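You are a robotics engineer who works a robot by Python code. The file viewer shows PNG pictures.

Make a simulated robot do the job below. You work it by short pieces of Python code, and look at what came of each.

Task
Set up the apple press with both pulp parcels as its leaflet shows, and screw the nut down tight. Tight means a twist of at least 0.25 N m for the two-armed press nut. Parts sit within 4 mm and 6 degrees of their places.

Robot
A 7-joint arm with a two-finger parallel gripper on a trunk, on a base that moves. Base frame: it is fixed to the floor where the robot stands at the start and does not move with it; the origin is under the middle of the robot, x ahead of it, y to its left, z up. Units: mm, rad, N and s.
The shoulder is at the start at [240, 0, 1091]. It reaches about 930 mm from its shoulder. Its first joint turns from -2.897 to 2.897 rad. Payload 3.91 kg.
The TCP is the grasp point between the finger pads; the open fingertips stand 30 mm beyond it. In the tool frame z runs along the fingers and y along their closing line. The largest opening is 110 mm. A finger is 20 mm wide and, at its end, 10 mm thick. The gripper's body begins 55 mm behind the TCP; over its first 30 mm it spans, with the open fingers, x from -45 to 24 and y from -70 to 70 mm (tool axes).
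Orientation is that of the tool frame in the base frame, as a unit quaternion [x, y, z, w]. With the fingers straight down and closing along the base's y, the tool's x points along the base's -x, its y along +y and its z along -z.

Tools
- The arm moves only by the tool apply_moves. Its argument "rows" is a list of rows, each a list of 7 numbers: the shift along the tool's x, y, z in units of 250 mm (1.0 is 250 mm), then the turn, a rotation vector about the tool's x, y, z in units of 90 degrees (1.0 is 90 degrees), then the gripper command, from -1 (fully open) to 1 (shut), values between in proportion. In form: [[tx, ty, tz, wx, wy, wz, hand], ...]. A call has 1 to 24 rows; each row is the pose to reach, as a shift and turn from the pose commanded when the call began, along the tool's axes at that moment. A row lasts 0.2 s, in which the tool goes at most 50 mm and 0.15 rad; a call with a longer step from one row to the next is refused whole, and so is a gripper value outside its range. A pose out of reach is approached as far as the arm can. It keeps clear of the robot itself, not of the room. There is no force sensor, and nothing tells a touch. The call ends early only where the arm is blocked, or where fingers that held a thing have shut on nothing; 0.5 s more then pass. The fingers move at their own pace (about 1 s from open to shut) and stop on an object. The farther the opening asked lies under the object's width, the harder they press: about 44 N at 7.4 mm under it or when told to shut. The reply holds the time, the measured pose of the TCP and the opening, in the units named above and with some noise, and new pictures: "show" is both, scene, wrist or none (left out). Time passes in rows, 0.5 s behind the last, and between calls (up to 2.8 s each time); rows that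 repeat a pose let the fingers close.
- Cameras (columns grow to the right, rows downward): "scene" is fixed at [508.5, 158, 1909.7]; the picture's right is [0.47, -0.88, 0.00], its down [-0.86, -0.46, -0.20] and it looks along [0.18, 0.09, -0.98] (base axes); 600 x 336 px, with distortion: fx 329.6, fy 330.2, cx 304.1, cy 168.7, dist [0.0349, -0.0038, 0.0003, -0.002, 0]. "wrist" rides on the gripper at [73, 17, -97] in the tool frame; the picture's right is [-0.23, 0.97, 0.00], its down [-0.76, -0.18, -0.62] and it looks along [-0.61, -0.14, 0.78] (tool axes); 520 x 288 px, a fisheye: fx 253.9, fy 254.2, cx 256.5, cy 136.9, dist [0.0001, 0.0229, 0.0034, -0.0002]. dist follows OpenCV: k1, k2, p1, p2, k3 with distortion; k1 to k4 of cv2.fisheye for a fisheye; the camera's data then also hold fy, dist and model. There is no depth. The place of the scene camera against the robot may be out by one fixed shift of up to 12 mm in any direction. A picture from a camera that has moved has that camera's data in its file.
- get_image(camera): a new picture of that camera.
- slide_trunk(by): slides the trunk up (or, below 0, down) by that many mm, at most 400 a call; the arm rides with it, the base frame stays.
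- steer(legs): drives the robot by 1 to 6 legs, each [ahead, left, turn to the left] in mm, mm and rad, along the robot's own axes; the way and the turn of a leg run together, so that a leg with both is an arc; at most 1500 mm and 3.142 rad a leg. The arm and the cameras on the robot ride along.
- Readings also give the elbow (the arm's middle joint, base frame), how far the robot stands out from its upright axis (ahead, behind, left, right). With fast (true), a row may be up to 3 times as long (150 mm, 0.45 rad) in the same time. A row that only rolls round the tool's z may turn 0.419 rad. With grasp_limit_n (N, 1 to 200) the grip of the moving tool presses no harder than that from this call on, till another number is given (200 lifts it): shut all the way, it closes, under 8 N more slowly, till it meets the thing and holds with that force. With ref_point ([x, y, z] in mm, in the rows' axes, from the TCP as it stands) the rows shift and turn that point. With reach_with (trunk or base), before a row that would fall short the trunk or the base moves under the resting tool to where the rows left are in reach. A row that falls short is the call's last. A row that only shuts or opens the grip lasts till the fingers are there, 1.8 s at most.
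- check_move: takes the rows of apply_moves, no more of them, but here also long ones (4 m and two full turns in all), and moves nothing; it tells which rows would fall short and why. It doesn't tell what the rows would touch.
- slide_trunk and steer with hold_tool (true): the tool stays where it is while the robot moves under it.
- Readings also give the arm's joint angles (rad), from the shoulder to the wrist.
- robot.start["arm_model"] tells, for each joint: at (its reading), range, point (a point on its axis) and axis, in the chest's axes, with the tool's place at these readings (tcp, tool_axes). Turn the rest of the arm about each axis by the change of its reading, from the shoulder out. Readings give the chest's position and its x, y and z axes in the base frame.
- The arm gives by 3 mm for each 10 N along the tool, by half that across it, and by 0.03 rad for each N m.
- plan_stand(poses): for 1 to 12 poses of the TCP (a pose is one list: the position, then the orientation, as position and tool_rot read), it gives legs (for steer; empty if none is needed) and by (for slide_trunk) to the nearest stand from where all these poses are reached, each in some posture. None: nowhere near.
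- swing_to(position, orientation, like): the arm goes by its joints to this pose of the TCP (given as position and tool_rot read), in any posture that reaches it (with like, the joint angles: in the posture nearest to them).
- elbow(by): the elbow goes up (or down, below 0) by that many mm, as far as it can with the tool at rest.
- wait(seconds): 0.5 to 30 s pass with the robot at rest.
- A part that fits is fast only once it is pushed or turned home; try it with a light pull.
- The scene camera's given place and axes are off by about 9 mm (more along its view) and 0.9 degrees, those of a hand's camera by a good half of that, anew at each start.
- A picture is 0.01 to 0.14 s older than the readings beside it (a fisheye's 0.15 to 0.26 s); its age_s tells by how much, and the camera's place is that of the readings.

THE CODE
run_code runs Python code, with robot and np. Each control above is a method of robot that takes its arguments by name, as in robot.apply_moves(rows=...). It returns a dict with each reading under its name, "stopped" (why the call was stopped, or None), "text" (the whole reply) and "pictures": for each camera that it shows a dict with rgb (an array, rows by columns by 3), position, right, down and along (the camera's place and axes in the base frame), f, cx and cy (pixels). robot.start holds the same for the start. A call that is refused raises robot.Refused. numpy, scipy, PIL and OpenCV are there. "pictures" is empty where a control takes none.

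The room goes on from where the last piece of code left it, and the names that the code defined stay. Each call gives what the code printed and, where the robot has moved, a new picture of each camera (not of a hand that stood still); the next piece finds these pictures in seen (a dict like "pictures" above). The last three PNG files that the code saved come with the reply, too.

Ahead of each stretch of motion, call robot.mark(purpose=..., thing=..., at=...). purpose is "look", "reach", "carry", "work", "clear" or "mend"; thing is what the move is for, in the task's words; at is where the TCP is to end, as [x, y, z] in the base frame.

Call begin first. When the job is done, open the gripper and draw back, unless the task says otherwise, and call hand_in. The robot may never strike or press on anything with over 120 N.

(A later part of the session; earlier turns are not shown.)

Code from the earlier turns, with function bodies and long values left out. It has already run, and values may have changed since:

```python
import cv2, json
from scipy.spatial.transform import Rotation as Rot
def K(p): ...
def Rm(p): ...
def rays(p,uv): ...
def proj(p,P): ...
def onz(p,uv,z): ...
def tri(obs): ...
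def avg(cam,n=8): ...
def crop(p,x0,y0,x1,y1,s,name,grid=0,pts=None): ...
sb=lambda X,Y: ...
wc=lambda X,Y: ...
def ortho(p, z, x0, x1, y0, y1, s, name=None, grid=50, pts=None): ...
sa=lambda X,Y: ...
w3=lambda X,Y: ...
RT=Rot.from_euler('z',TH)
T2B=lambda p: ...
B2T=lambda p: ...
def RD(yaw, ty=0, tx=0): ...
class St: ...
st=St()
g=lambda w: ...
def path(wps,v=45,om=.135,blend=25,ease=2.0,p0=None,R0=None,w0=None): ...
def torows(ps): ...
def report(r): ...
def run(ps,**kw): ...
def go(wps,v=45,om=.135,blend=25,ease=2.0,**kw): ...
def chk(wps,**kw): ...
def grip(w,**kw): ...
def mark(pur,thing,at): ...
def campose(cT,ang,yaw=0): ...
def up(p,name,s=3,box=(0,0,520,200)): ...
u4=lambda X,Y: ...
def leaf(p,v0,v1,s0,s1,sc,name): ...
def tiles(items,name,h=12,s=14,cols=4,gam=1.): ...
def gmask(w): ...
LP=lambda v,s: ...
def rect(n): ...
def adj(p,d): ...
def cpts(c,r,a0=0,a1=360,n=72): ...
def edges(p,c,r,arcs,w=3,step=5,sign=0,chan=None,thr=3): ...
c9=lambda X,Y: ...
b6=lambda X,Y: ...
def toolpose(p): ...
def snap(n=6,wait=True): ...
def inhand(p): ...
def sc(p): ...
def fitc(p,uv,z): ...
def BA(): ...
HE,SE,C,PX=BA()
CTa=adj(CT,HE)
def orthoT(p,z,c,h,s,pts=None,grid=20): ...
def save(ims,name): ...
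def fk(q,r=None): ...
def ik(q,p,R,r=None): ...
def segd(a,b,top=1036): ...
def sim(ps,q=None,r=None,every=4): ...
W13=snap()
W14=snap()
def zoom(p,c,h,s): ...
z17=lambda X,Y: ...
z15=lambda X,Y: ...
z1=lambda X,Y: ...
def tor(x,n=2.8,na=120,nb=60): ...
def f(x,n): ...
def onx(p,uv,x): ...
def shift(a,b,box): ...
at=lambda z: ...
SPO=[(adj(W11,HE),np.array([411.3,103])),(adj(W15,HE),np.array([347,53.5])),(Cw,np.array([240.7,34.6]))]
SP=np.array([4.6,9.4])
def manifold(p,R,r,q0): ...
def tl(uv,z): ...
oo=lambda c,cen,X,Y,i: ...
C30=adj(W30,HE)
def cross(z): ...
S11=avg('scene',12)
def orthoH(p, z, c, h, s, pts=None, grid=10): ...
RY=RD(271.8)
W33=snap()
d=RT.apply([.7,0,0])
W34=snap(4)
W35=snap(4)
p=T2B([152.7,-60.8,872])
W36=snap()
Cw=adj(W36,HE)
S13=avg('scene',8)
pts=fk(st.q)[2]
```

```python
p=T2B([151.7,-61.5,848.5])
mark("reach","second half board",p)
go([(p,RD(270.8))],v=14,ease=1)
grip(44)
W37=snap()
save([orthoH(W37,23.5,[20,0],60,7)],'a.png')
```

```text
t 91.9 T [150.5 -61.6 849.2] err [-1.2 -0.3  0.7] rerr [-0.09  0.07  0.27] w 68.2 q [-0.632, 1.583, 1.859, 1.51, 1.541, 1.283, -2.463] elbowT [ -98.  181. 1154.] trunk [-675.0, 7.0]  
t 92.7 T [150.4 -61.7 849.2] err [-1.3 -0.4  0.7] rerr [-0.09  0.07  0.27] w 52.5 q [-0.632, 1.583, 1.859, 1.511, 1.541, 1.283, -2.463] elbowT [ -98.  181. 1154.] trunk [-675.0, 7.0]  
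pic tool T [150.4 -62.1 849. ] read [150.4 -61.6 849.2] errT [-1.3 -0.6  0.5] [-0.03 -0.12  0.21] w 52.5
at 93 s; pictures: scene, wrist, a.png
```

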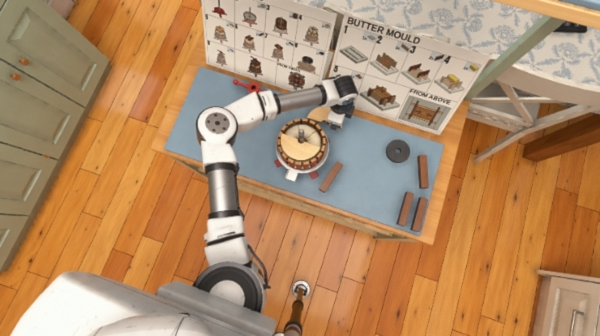

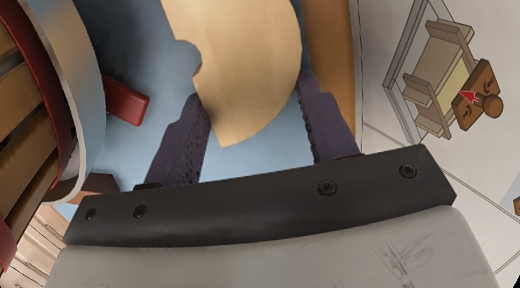

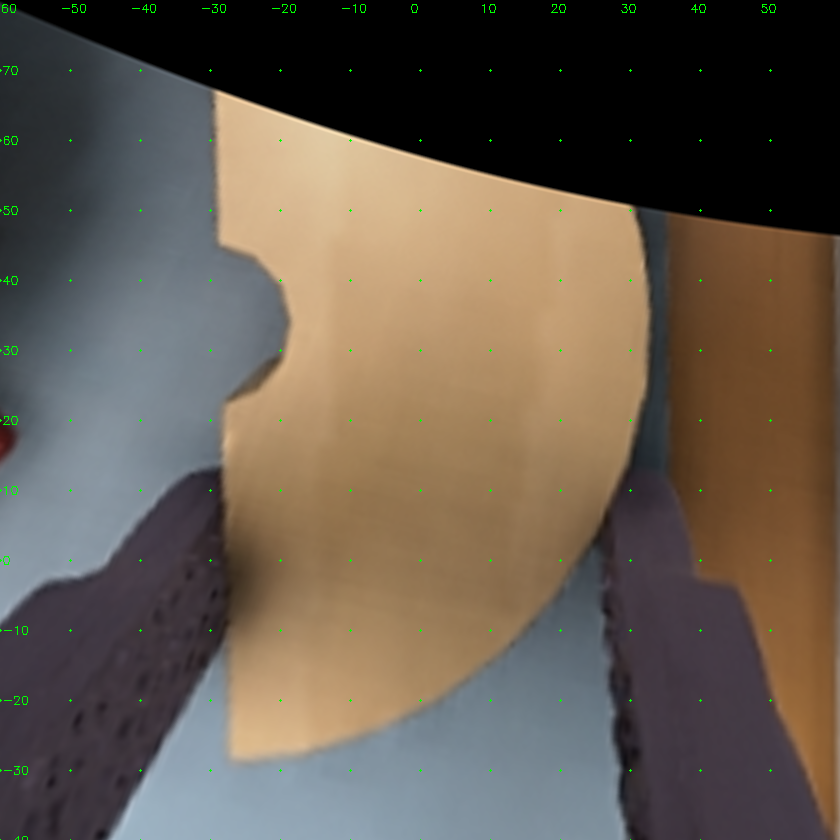

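```python
RY=RD(269.0); off=np.array([33.7,-30.3,0])
mark("carry","second half board",at(980))
go([(st.p+[0,0,80],None),(T2B([135,-45,1003]),RY),(at(1000),RY),(at(992),RY)],v=32,blend=12,ease=2.5)
W38=snap(); Cw=adj(W38,HE)
save([orthoH(W38,23.5,[20,-20],75,4.5),orthoH(W38,992-949,[20,-20],75,4.5)],'a.png')
crop(W38,40,0,400,200,3,'b.png',20,pts=proj(Cw,cpts([*SP,1037.3],4.5,n=16)))
```

```text
t 95.7 T [ 33.6 -25.6 990.7] err [-0.6 -0.8 -1.3] rerr [0.16 0.01 0.11] w 52.6 q [-0.96, 1.822, 1.635, 2.012, 1.368, 1.41, -2.583] elbowT [-177.  263. 1250.] trunk [-675.0, 7.0]  
pic tool T [ 34.8 -24.4 991.4] read [ 33.7 -25.6 990.8] errT [ 0.5  0.4 -0.6] [ 0.24 -0.07  0.02] w 52.6
at 96 s; pictures: scene, wrist, a.png, b.png
```

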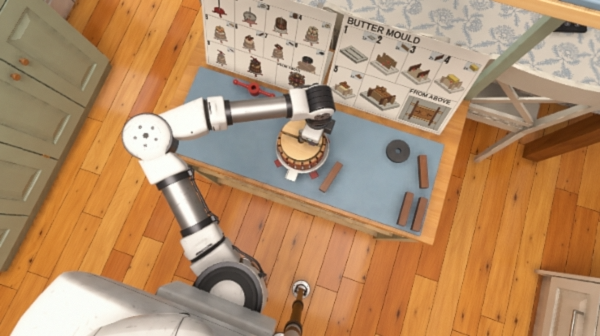

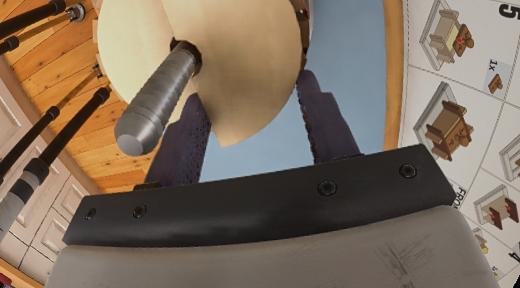

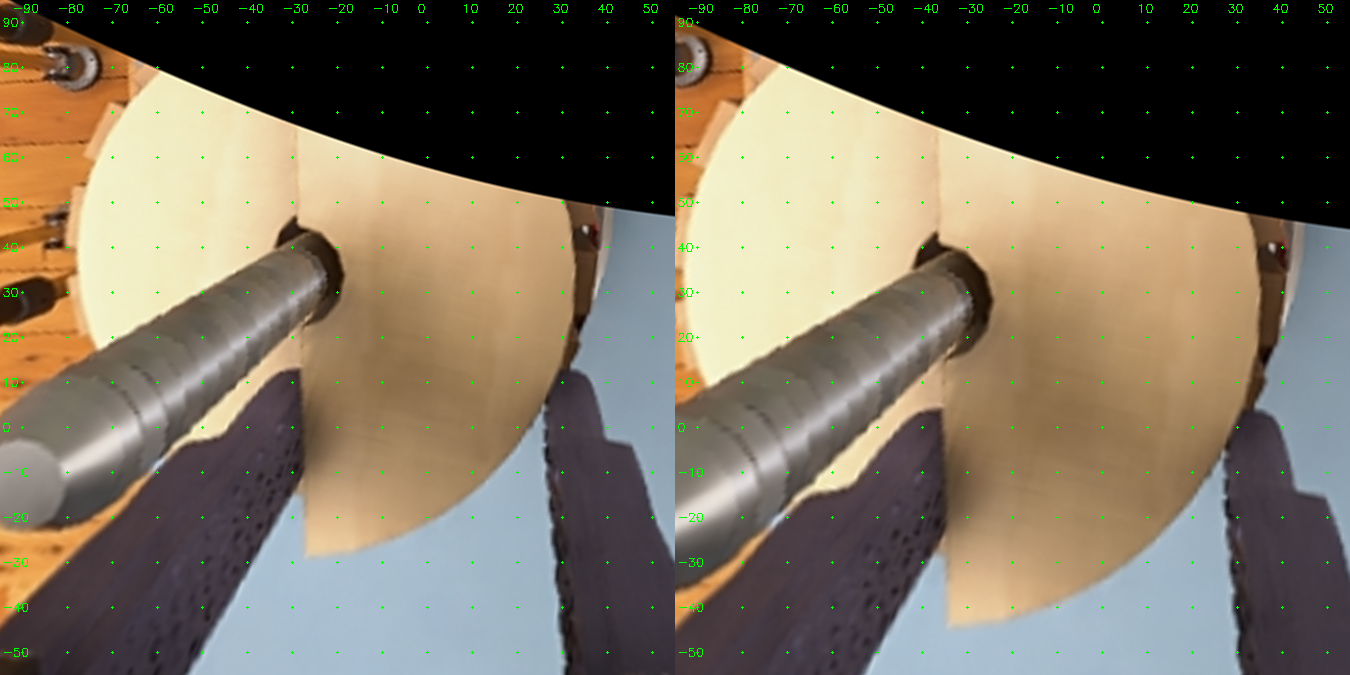

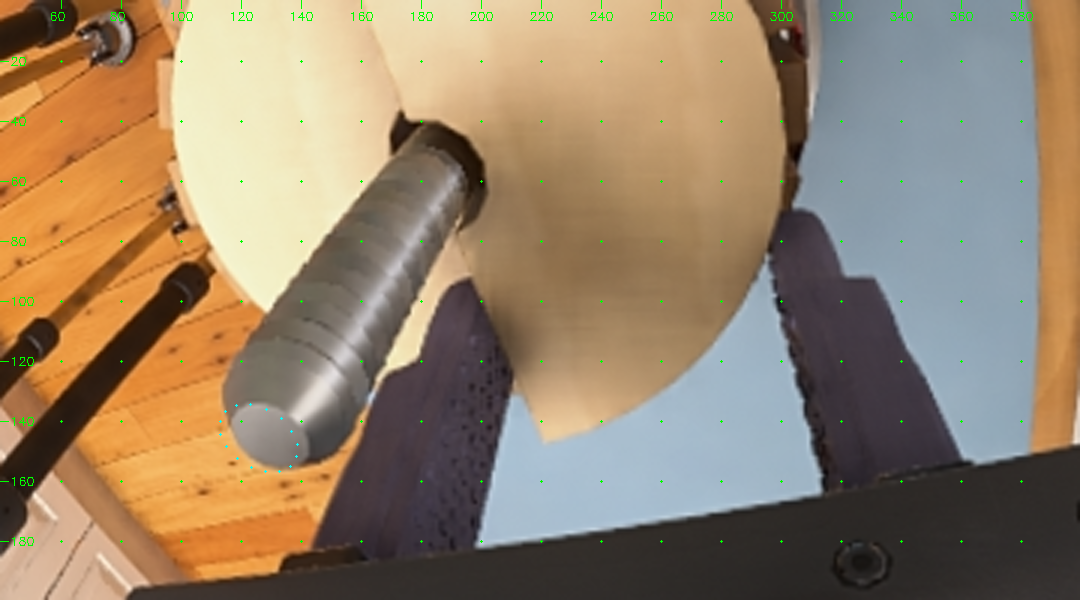

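```python
go([(at(980.5),RY)],v=8,ease=1)
mark("clear","second half board",st.p)
grip(64)
W39=snap(4)
save([orthoH(W39,980-949,[20,-25],80,5)],'a.png')
C13=adj(W13,HE); C14=adj(W14,HE)
save([orthoT(c,832.5,[-43,-113],70,3.7) for c in (C13,C14,sc(S13))],'b.png')
save([orthoT(c,832.5,[-10,-375],145,2.7) for c in (C['W0'],sc(S13))],'c.png')
```

```text
t 97.0 T [ 33.5 -24.1 984.1] err [-0.9  0.6  3.6] rerr [0.06 0.25 0.11] w 52.6 q [-0.955, 1.812, 1.651, 2.011, 1.381, 1.401, -2.583] elbowT [-178.  262. 1243.] trunk [-675.0, 7.0]  
t 97.9 T [ 33.9 -25.1 983.5] err [-0.4 -0.3  3. ] rerr [-0.05  0.65  0.19] w 63.5 q [-0.953, 1.812, 1.653, 2.005, 1.374, 1.407, -2.58] elbowT [-178.  260. 1244.] trunk [-675.0, 7.0]  
pic tool T [ 34.  -24.9 982.5] read [ 33.9 -25.1 983.5] errT [-0.3 -0.1  2. ] [0.04 0.58 0.14] w 63.5
at 98 s; pictures: scene, wrist, a.png, b.png, c.png
```

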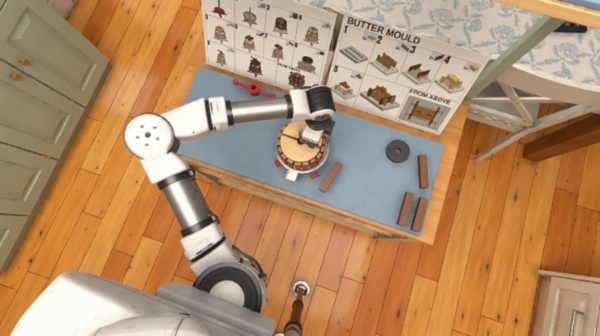

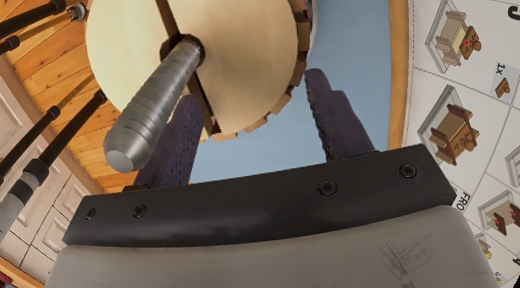

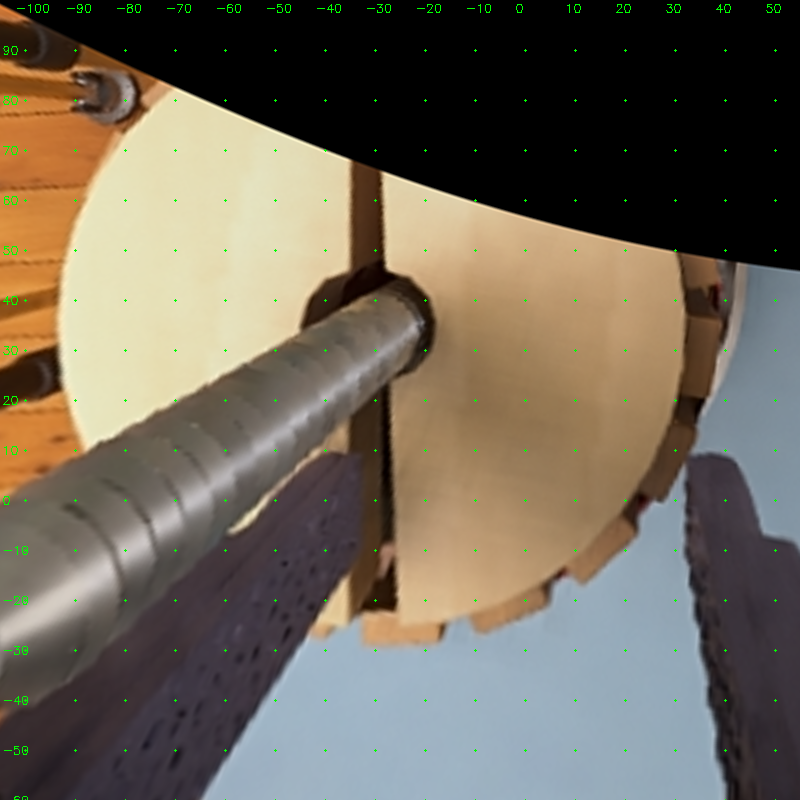

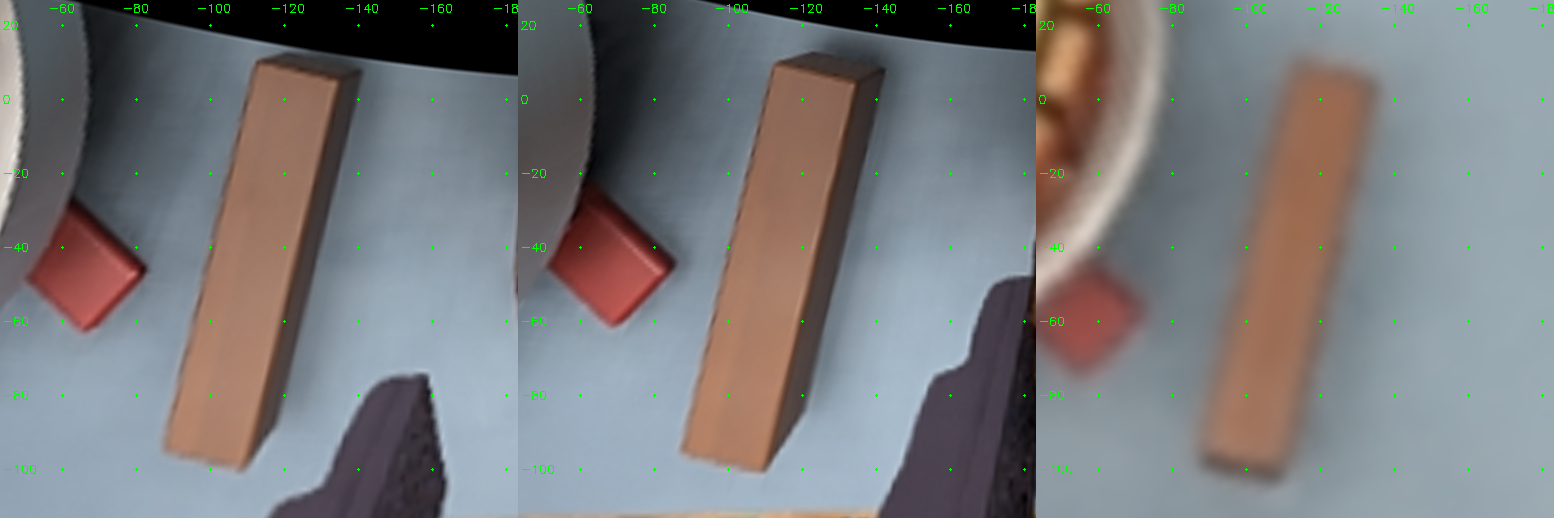

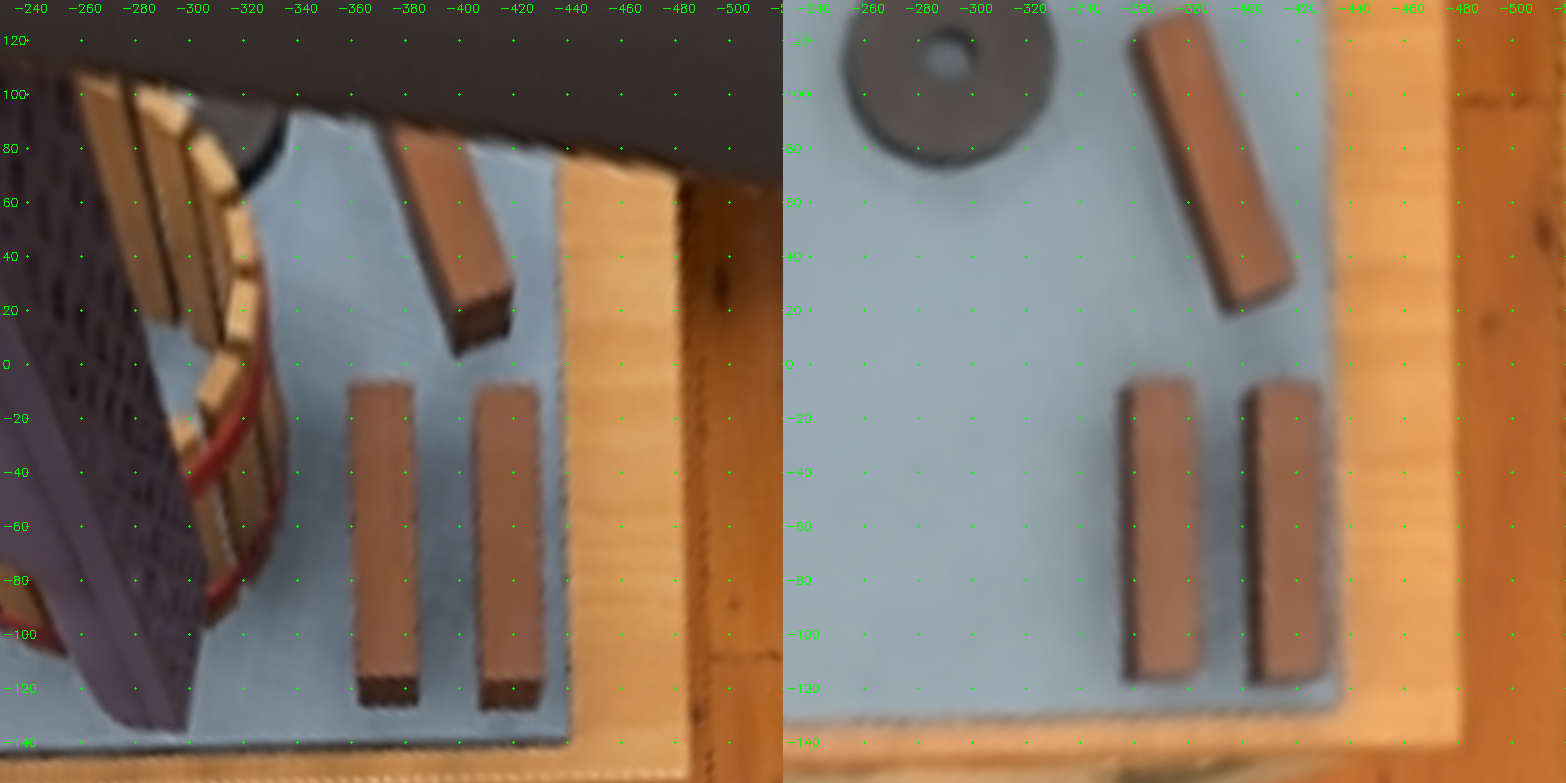

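```python
mark("clear","second half board",at(1005))
go([(at(1005),RY)],v=15,ease=1)
W40=snap(); Cw=adj(W40,HE); S14=avg('scene',10)
save([orthoT(Cw,949,SP,80,4.5,np.r_[cross(949),cpts([*SP,949],62)],grid=100),orthoT(sc(S14),949,SP,80,4.5,np.r_[cross(949),cpts([*SP,949],62)],grid=100)],'a.png')
crop(W40,60,0,360,170,4,'b.png',20,pts=proj(Cw,np.r_[cpts([*SP,1037.3],4.5,n=16),cpts([*SP,941.5],68.3,10.5,370.5,n=18)]))
crop(W39,60,0,360,190,4,'c.png',20,pts=proj(adj(W39,HE),np.r_[cpts([*SP,1037.3],4.5,n=16),cpts([*SP,941.5],68.3,10.5,370.5,n=18)]))
```

```text
t 99.5 T [  32.6  -24.2 1005. ] err [-1.8  0.4  0. ] rerr [0.14 0.33 0.11] w 63.6 q [-0.963, 1.84, 1.611, 2.005, 1.339, 1.428, -2.574] elbowT [-183.  262. 1256.] trunk [-675.0, 7.0]  
pic tool T [  34.4  -25.7 1005.6] read [  32.7  -24.2 1005.2] errT [ 0.1 -0.9  0.6] [0.01 0.26 0.05] w 63.6
at 100 s; pictures: scene, wrist, a.png, b.png, c.png
```

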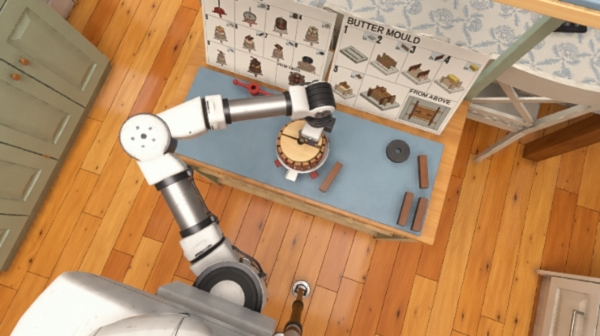

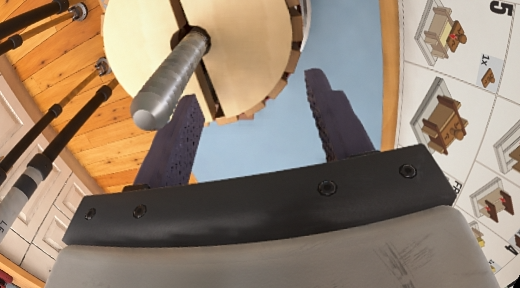

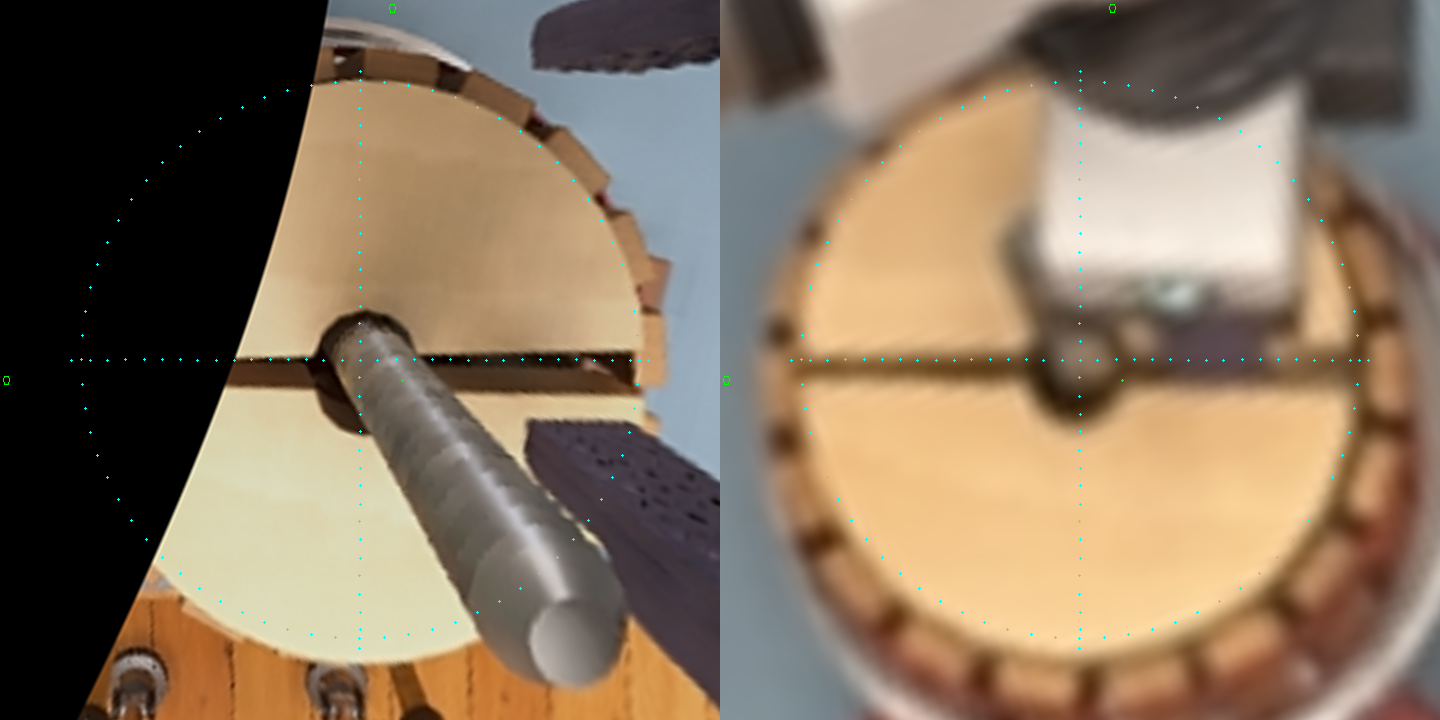

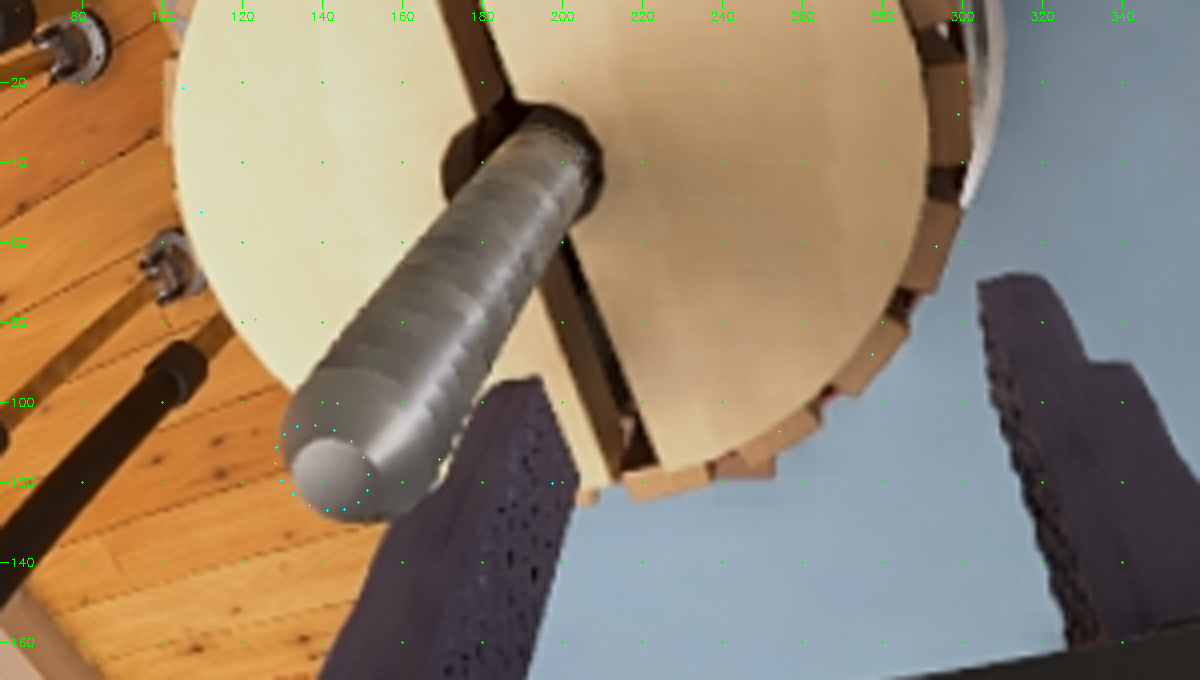

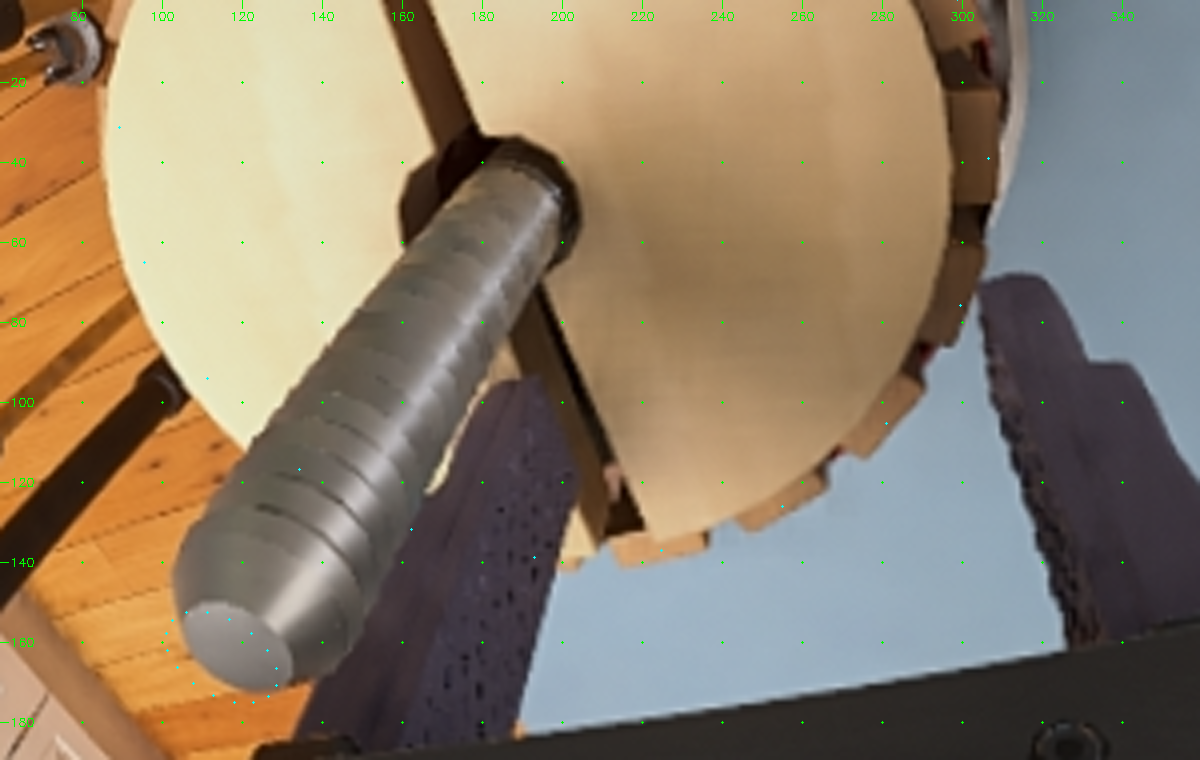

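```python
def ecc(a,b,box):
    x0,y0,x1,y1=box; A=cv2.cvtColor(a['rgb'],cv2.COLOR_RGB2GRAY).astype(np.float32); B=cv2.cvtColor(b['rgb'],cv2.COLOR_RGB2GRAY).astype(np.float32)
    Wm=np.array([[1,0,x0],[0,1,y0]],np.float32); cc,Wm=cv2.findTransformECC(A[y0:y1,x0:x1].copy(),B,Wm,cv2.MOTION_TRANSLATION,(3,100,1e-6),None,1); return Wm[:,2]-[x0,y0],cc
ims=[orthoT(sc(s),941.5,SP,120,2.2,cpts([*SP,941.5],68.3,10.5,370.5,n=18),grid=200) for s in (S11,S13,S14)]
save(ims,'a.png')
big=[{'rgb':orthoT(sc(s),941.5,SP,120,2,grid=1000)} for s in (S11,S13,S14)]
for nm,box in [('near wall',(170,378,330,420)),('spout',(220,440,330,478))]:
    print(nm,[ecc(big[0],b,box) for b in big[1:]])
save([b['rgb'][300:,100:400].repeat(2,0).repeat(2,1) for b in big[1:]],'b.png')
print(B2T(onz(Cw,[[142,118]],1037.3)))
```

```text
near wall [(array([0.09 , 0.894]), 0.9916196436286041), (array([-1.652,  3.78 ]), 0.9445439257667186)]
spout [(array([0.387, 0.589]), 0.9979799077427478), (array([0.322, 0.148]), 0.9986201029110557)]
[[   5.153    8.713 1037.3  ]]
at 100 s; pictures: a.png, b.png
```

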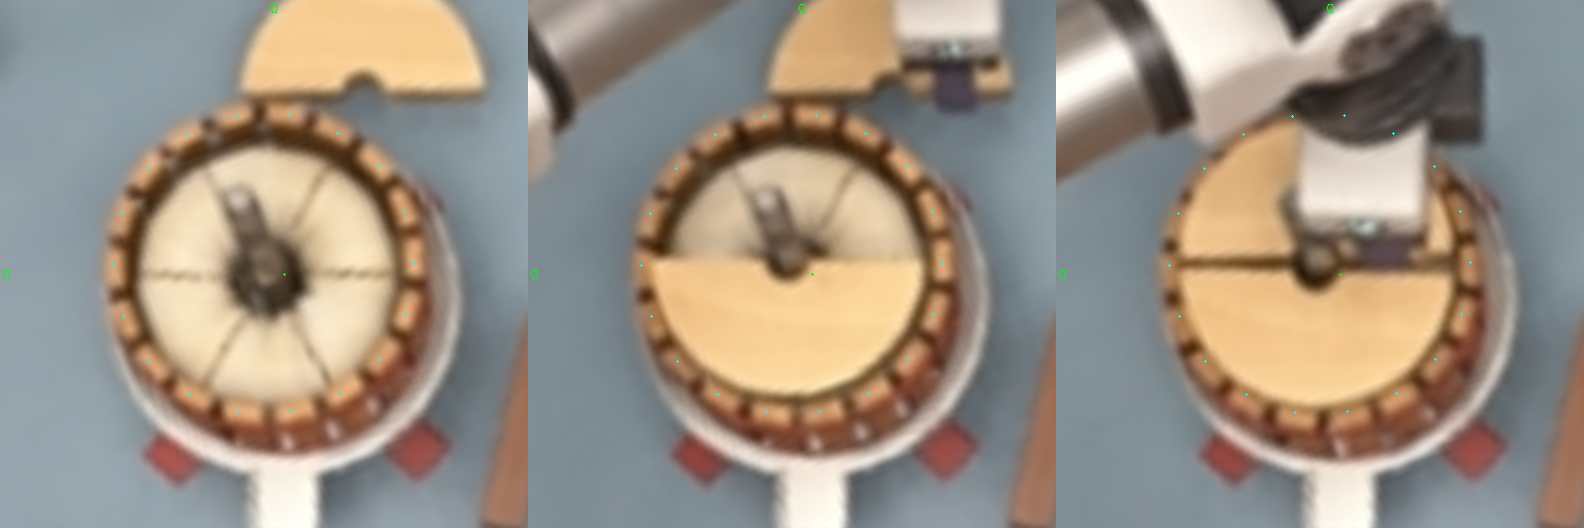

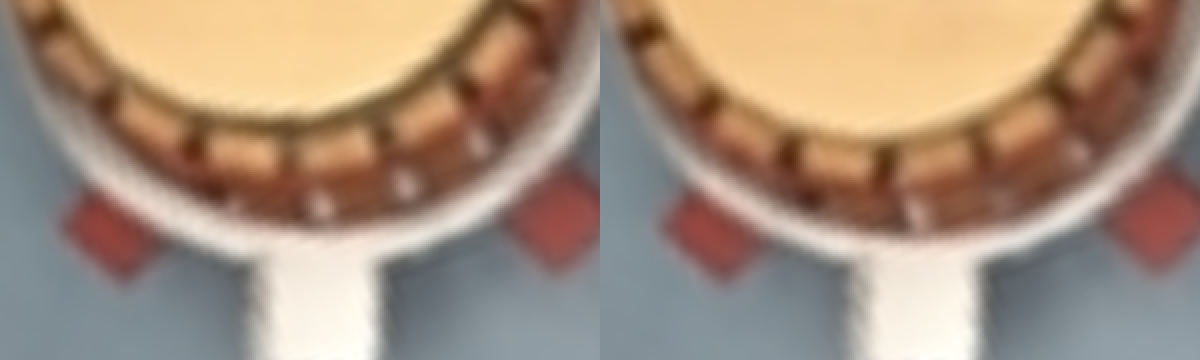

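```python
d=RT.apply([5.8,0,0])
mark("mend","half board",at(981.2)+d)
go([(at(992),RY,84),(at(981.2),RY,84)],v=10,ease=1,blend=0)
W41=snap(3)
go([(at(981.2)+d,RY)],v=2.5,ease=1)
W42=snap(4)
save([orthoT(adj(w,HE),950,SP,80,4.5,np.r_[cross(949),cpts([*SP,949],62)],grid=100) for w in (W41,W42)],'a.png')
```

```text
t 101.0 T [ 32.8 -25.5 984.5] err [-1.4 -0.9  3.3] rerr [0.05 0.41 0.19] w 83.8 q [-0.955, 1.815, 1.655, 2.009, 1.375, 1.398, -2.583] elbowT [-178.  260. 1246.] trunk [-675.0, 7.0]  
pic tool T [ 32.9 -25.4 982.3] read [ 32.9 -25.6 984.2] errT [-1.4 -0.6  1.1] [0.11 0.68 0.15] w 83.8
t 102.4 T [ 37.  -24.5 982.6] err [-3.1 -0.2  1.4] rerr [-0.11  0.4  -0.13] w 84.5 q [-0.948, 1.813, 1.656, 1.991, 1.372, 1.4, -2.569] elbowT [-176.  260. 1244.] trunk [-675.0, 7.0]  
pic tool T [ 38.4 -23.7 982.4] read [ 37.  -24.5 982.6] errT [-1.7  1.1  1.2] [-0.03  0.53 -0.12] w 84.5
at 103 s; pictures: scene, wrist, a.png
```

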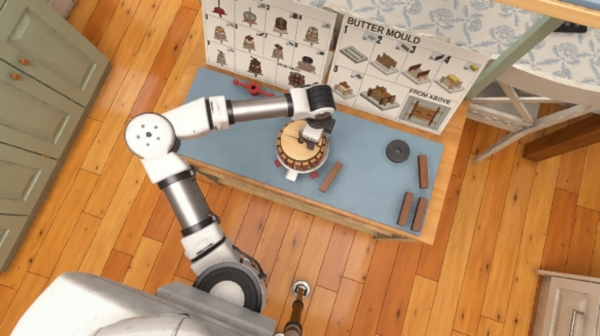

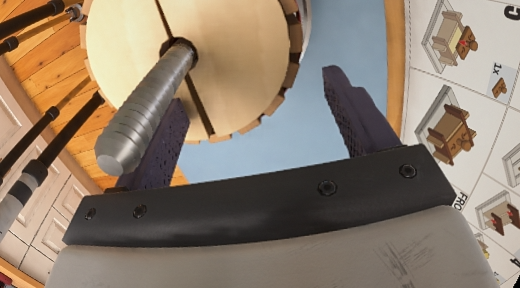

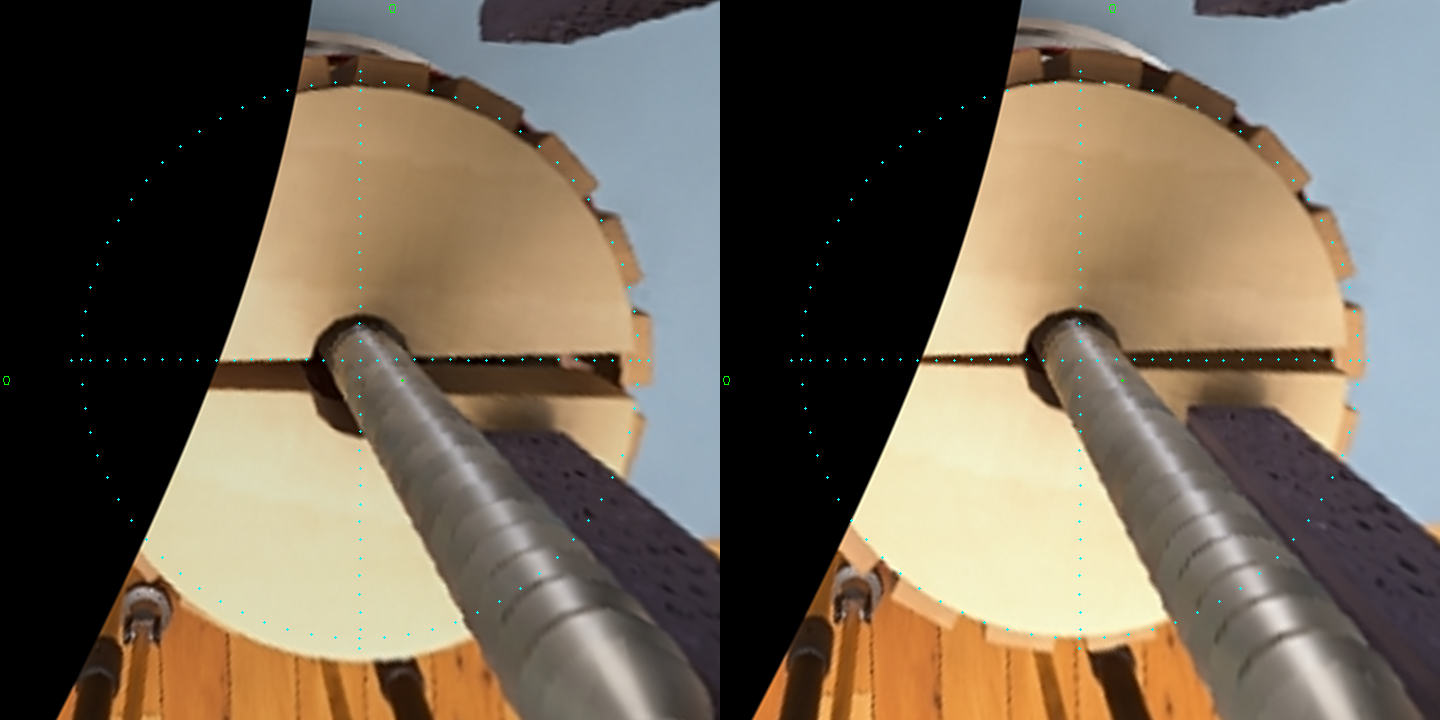

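```python
def bpose(c,yaw,ztop,ty=15,ox=33,oy=0,dep=4):
    R=RD(yaw,ty); G=T2B([c[0],c[1],ztop-dep])-RD(yaw).apply([ox,oy,0]); return G-R.apply([0,0,22]),R
pA,RA=bpose([-45.3,-110.7],166.6,832.5)
t=B2T(st.p)
wps=[(st.p+[0,0,22],None),(T2B([t[0]-10,-75,1008]),RD(255)),(pA+[0,0,160],RA,38),(pA+[0,0,35],RA,38)]
chk(wps); sim(path(wps),every=5)
mark("reach","press block",pA)
go(wps,blend=14)
W43=snap(); Cw=adj(W43,HE); S15=avg('scene',12)
save([orthoT(Cw,832.5,[-45,-110],75,4.5),orthoT(sc(S15),949,SP,75,4.5,np.r_[cross(949),cpts([*SP,949],62)],grid=100)],'a.png')
```

```text
19 rows: every row is in reach
0 [ 40. -26. 991.] q [-0.94  1.82  1.64  1.99  1.36  1.41 -2.57] elb [-177.  259. 1248.] fore 166 hand 50 miss 0.0
5 [   5.  -81. 1008.] q [-0.87  1.84  1.57  2.12  1.41  1.43 -2.2 ] elb [-160.  240. 1255.] fore 192 hand 90 miss 0.0
10 [ -43.  -92. 1009.] q [-0.92  1.84  1.52  2.34  1.52  1.4  -1.74] elb [-174.  252. 1257.] fore 211 hand 110 miss 0.0
15 [ -83. -102.  973.] q [-0.95  1.79  1.6   2.51  1.73  1.31 -1.37] elb [-178.  263. 1238.] fore 207 hand 138 miss 0.0
18 [ -83. -102.  885.] q [-0.89  1.68  1.89  2.48  2.03  1.25 -1.45] elb [-159.  256. 1188.] fore 155 hand 138 miss 0.0
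t 107.1 T [ -85.2 -101.   886.3] err [-2.3  0.4  1.5] rerr [0.2  0.05 0.26] w 38.3 q [-0.904, 1.67, 1.883, 2.494, 2.03, 1.265, -1.445] elbowT [-163.  257. 1182.] trunk [-675.0, 7.0]  
pic tool T [-84.1 -99.8 886.2] read [ -85.3 -101.1  886.8] errT [-1.1  2.   1.5] [0.17 0.08 0.14] w 38.3
at 108 s; pictures: scene, wrist, a.png
```

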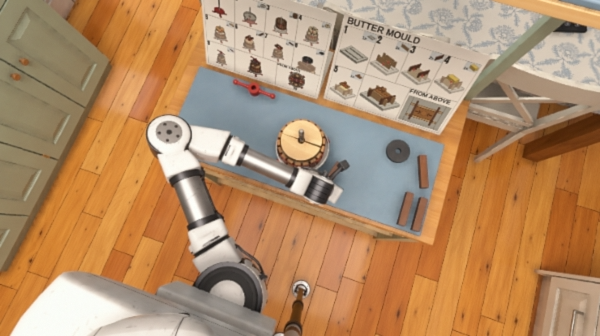

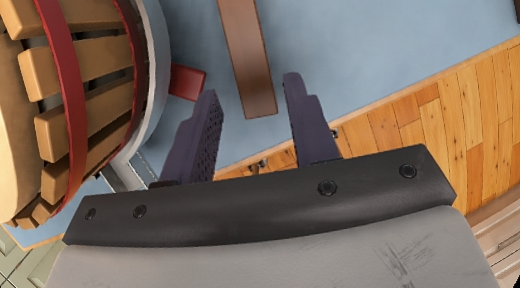

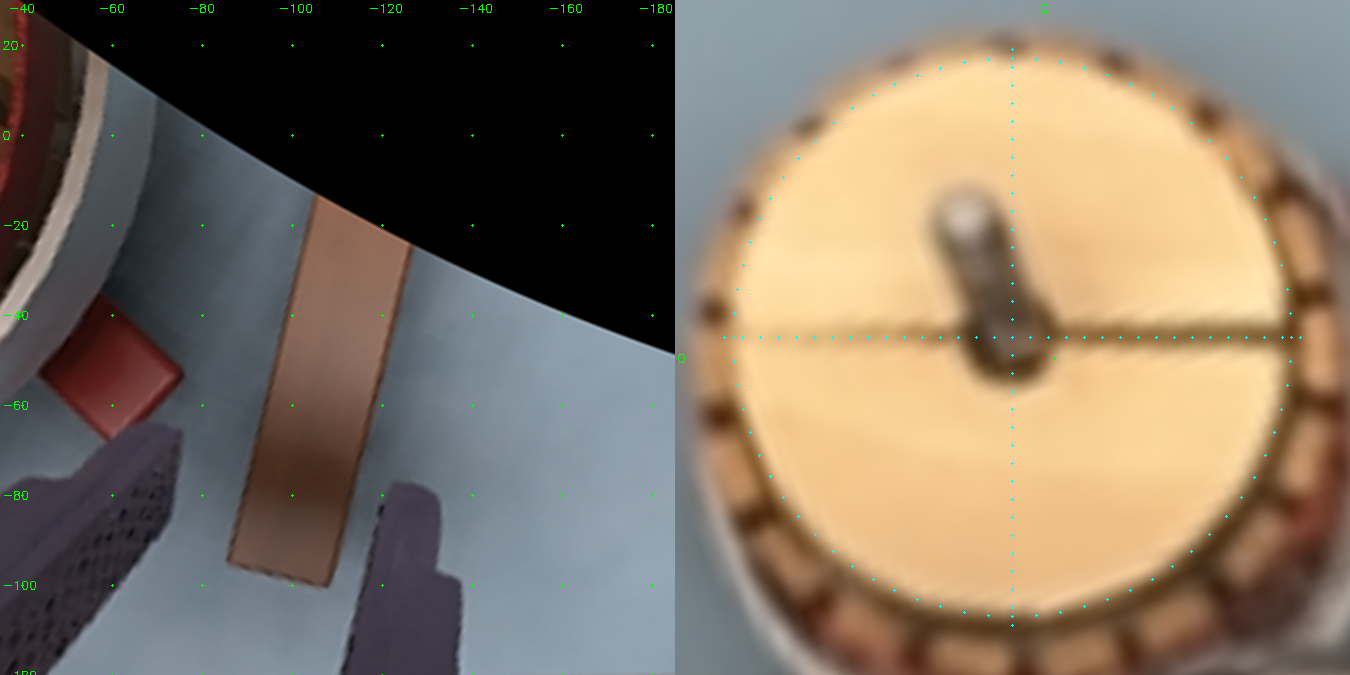

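```python
go([(pA,RA,38)],v=18,ease=1)
grip(8)
W44=snap()
def levelcam(ty=15):
    # camera in the level frame whose origin is the grip point G
    Ry=Rot.from_euler('y',ty,degrees=True); q=dict(CTa); q['position']=Ry.apply(CTa['position']-[0,0,22])
    for k in ('right','down','along'): q[k]=Ry.apply(CTa[k])
    return q
def orthoL(p,z,c,h,s,ty=15,pts=None,grid=10):
    global CTa
    keep=CTa; CTa=levelcam(ty)
    try: return orthoH(p,z,c,h,s,pts,grid)
    finally: CTa=keep
save([orthoL(W44,-4,[15,0],50,7)],'a.png')
```

```text
t 108.8 T [ -84.7 -102.5  849.7] err [-1.6 -1.  -0.1] rerr [0.09 0.05 0.25] w 38.3 q [-0.878, 1.609, 1.984, 2.456, 2.143, 1.246, -1.464] elbowT [-156.  253. 1160.] trunk [-675.0, 7.0]  
t 109.6 T [ -84.8 -102.5  849.9] err [-1.7 -1.   0.1] rerr [0.09 0.16 0.25] w 22.8 q [-0.88, 1.609, 1.983, 2.456, 2.142, 1.246, -1.464] elbowT [-156.  253. 1160.] trunk [-675.0, 7.0]  
pic tool T [ -84.4 -101.8  849.8] read [ -84.8 -102.5  849.9] errT [-1.5 -0.1  0. ] [0.21 0.09 0.19] w 22.8
at 110 s; pictures: scene, wrist, a.png
```

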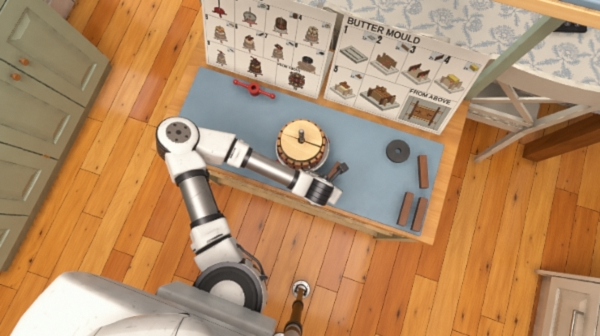

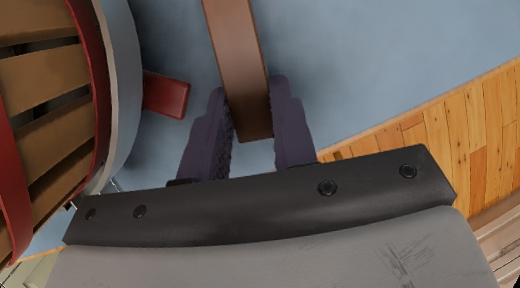

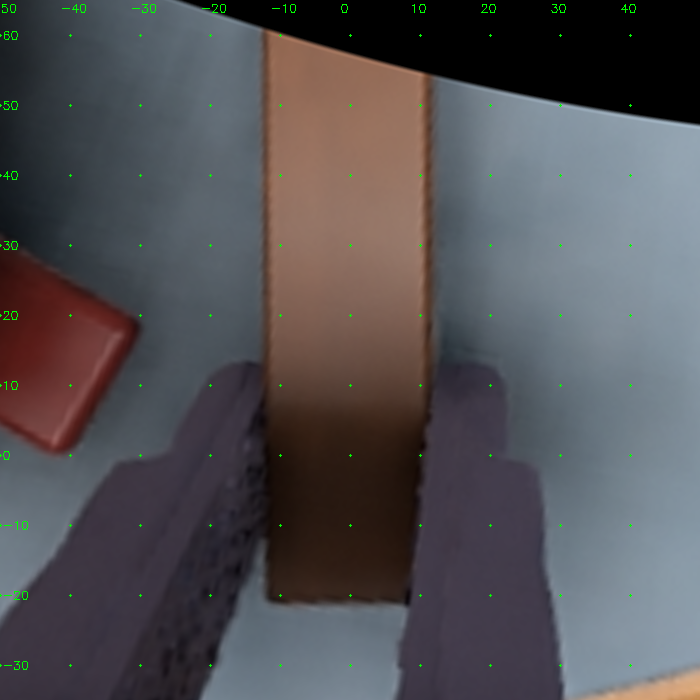

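```python
YB=180.3; SP=np.array([4.7,9.4])
def slot(yaw,side): return SP+(RT.inv()*RD(yaw)).apply([0,side*24.,0])[:2]
pP,RP=bpose(slot(YB,-1),YB,972.5,ox=33.2)
mark("carry","press block",pP)
pM,_=bpose([-78,25],YB,992,ox=33.2)
wps=[(pA+[0,0,155],None),(pM,RD(YB,15)),(pP+[0,0,17],RP),(pP+[0,0,8],RP)]
chk(wps); sim(path(wps),every=3)
```

```text
11 rows: would fall short: row 6, 7, 8 (row 6: joint 4 at its end (1 is at the shoulder); short by 21.0 mm and 0.035 rad; another posture of the arm reaches the last pose; with reach_with the robot looks for a place from which the rows are in reach)
0 [ -83. -102.  860.] q [-0.89  1.63  1.96  2.46  2.11  1.25 -1.45] elb [-157.  255. 1168.] fore 145 hand 138 miss 0.0
3 [ -83. -102.  976.] q [-0.96  1.79  1.6   2.52  1.72  1.32 -1.37] elb [-179.  263. 1240.] fore 209 hand 138 miss 0.0
6 [-108.   -8. 1008.] q [-1.29  1.81  1.46  2.53  1.58  1.34 -1.22] elb [-280.  322. 1251.] fore 222 hand 78 miss 30.0
9 [ -40.   33. 1003.] q [-1.34  1.79  1.52  2.42  1.62  1.33 -1.12] elb [-295.  330. 1240.] fore 193 hand 43 miss 0.0
10 [-34.  33. 998.] q [-1.33  1.78  1.54  2.4   1.64  1.32 -1.12] elb [-291.  329. 1237.] fore 186 hand 39 miss 0.0
at 110 s; pictures: scene, wrist
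```

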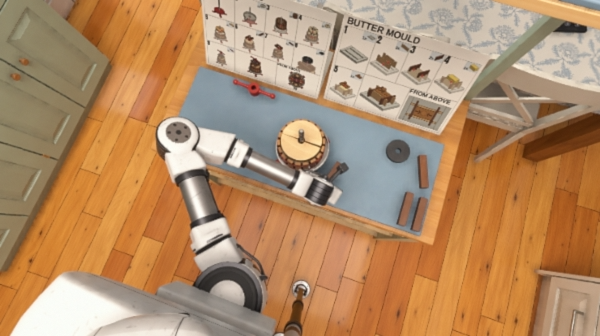

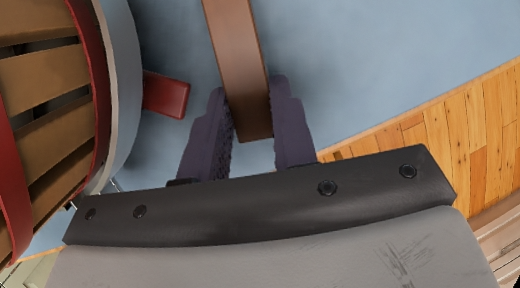

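```python
pP,RP=bpose(slot(YB,1),YB,972.5,ox=33.2); print(slot(YB,1))
mark("carry","press block",pP)
wps=[(pA+[0,0,158],None),(pP+[0,0,18],RP),(pP+[0,0,8],RP)]
chk(wps)
go(wps,v=36,blend=12)
W45=snap(); Cw=adj(W45,HE); S16=avg('scene',8)
def rectp(c,yaw,z,L=109,Wd=24):
    P=[[x,y,0] for x in np.linspace(-L/2,L/2,23) for y in (-Wd/2,Wd/2)]+[[x,y,0] for x in (-L/2,L/2) for y in np.linspace(-Wd/2,Wd/2,7)]
    return T2B([c[0],c[1],z])+RD(yaw).apply(P)
def both(yaw,z): return np.r_[rectp(slot(yaw,1),yaw,z),rectp(slot(yaw,-1),yaw,z)]
save([orthoT(c,980.5,SP,80,4.5,both(YB,980),grid=100) for c in (Cw,sc(S16))],'a.png')
crop(W45,60,0,400,190,3,'b.png',20,pts=proj(Cw,np.r_[cpts([*SP,1037.3],4.5,n=16),cpts([*SP,941.5],68.3,10.5,370.5,n=18)]))
```

```text
[  4.826 -14.6  ]
8 rows: every row is in reach
t 112.7 T [-35.3 -12.7 997.8] err [-1.6  1.9  0. ] rerr [0.14 0.02 0.21] w 22.5 q [-1.189, 1.791, 1.536, 2.416, 1.653, 1.346, -1.271] elbowT [-245.  308. 1239.] trunk [-675.0, 7.0]  
pic tool T [-36.  -14.6 997.4] read [-35.3 -12.8 997.8] errT [-1.9  0.2 -0.3] [-0.02 -0.11 -0.01] w 22.5
at 113 s; pictures: scene, wrist, a.png, b.png
```

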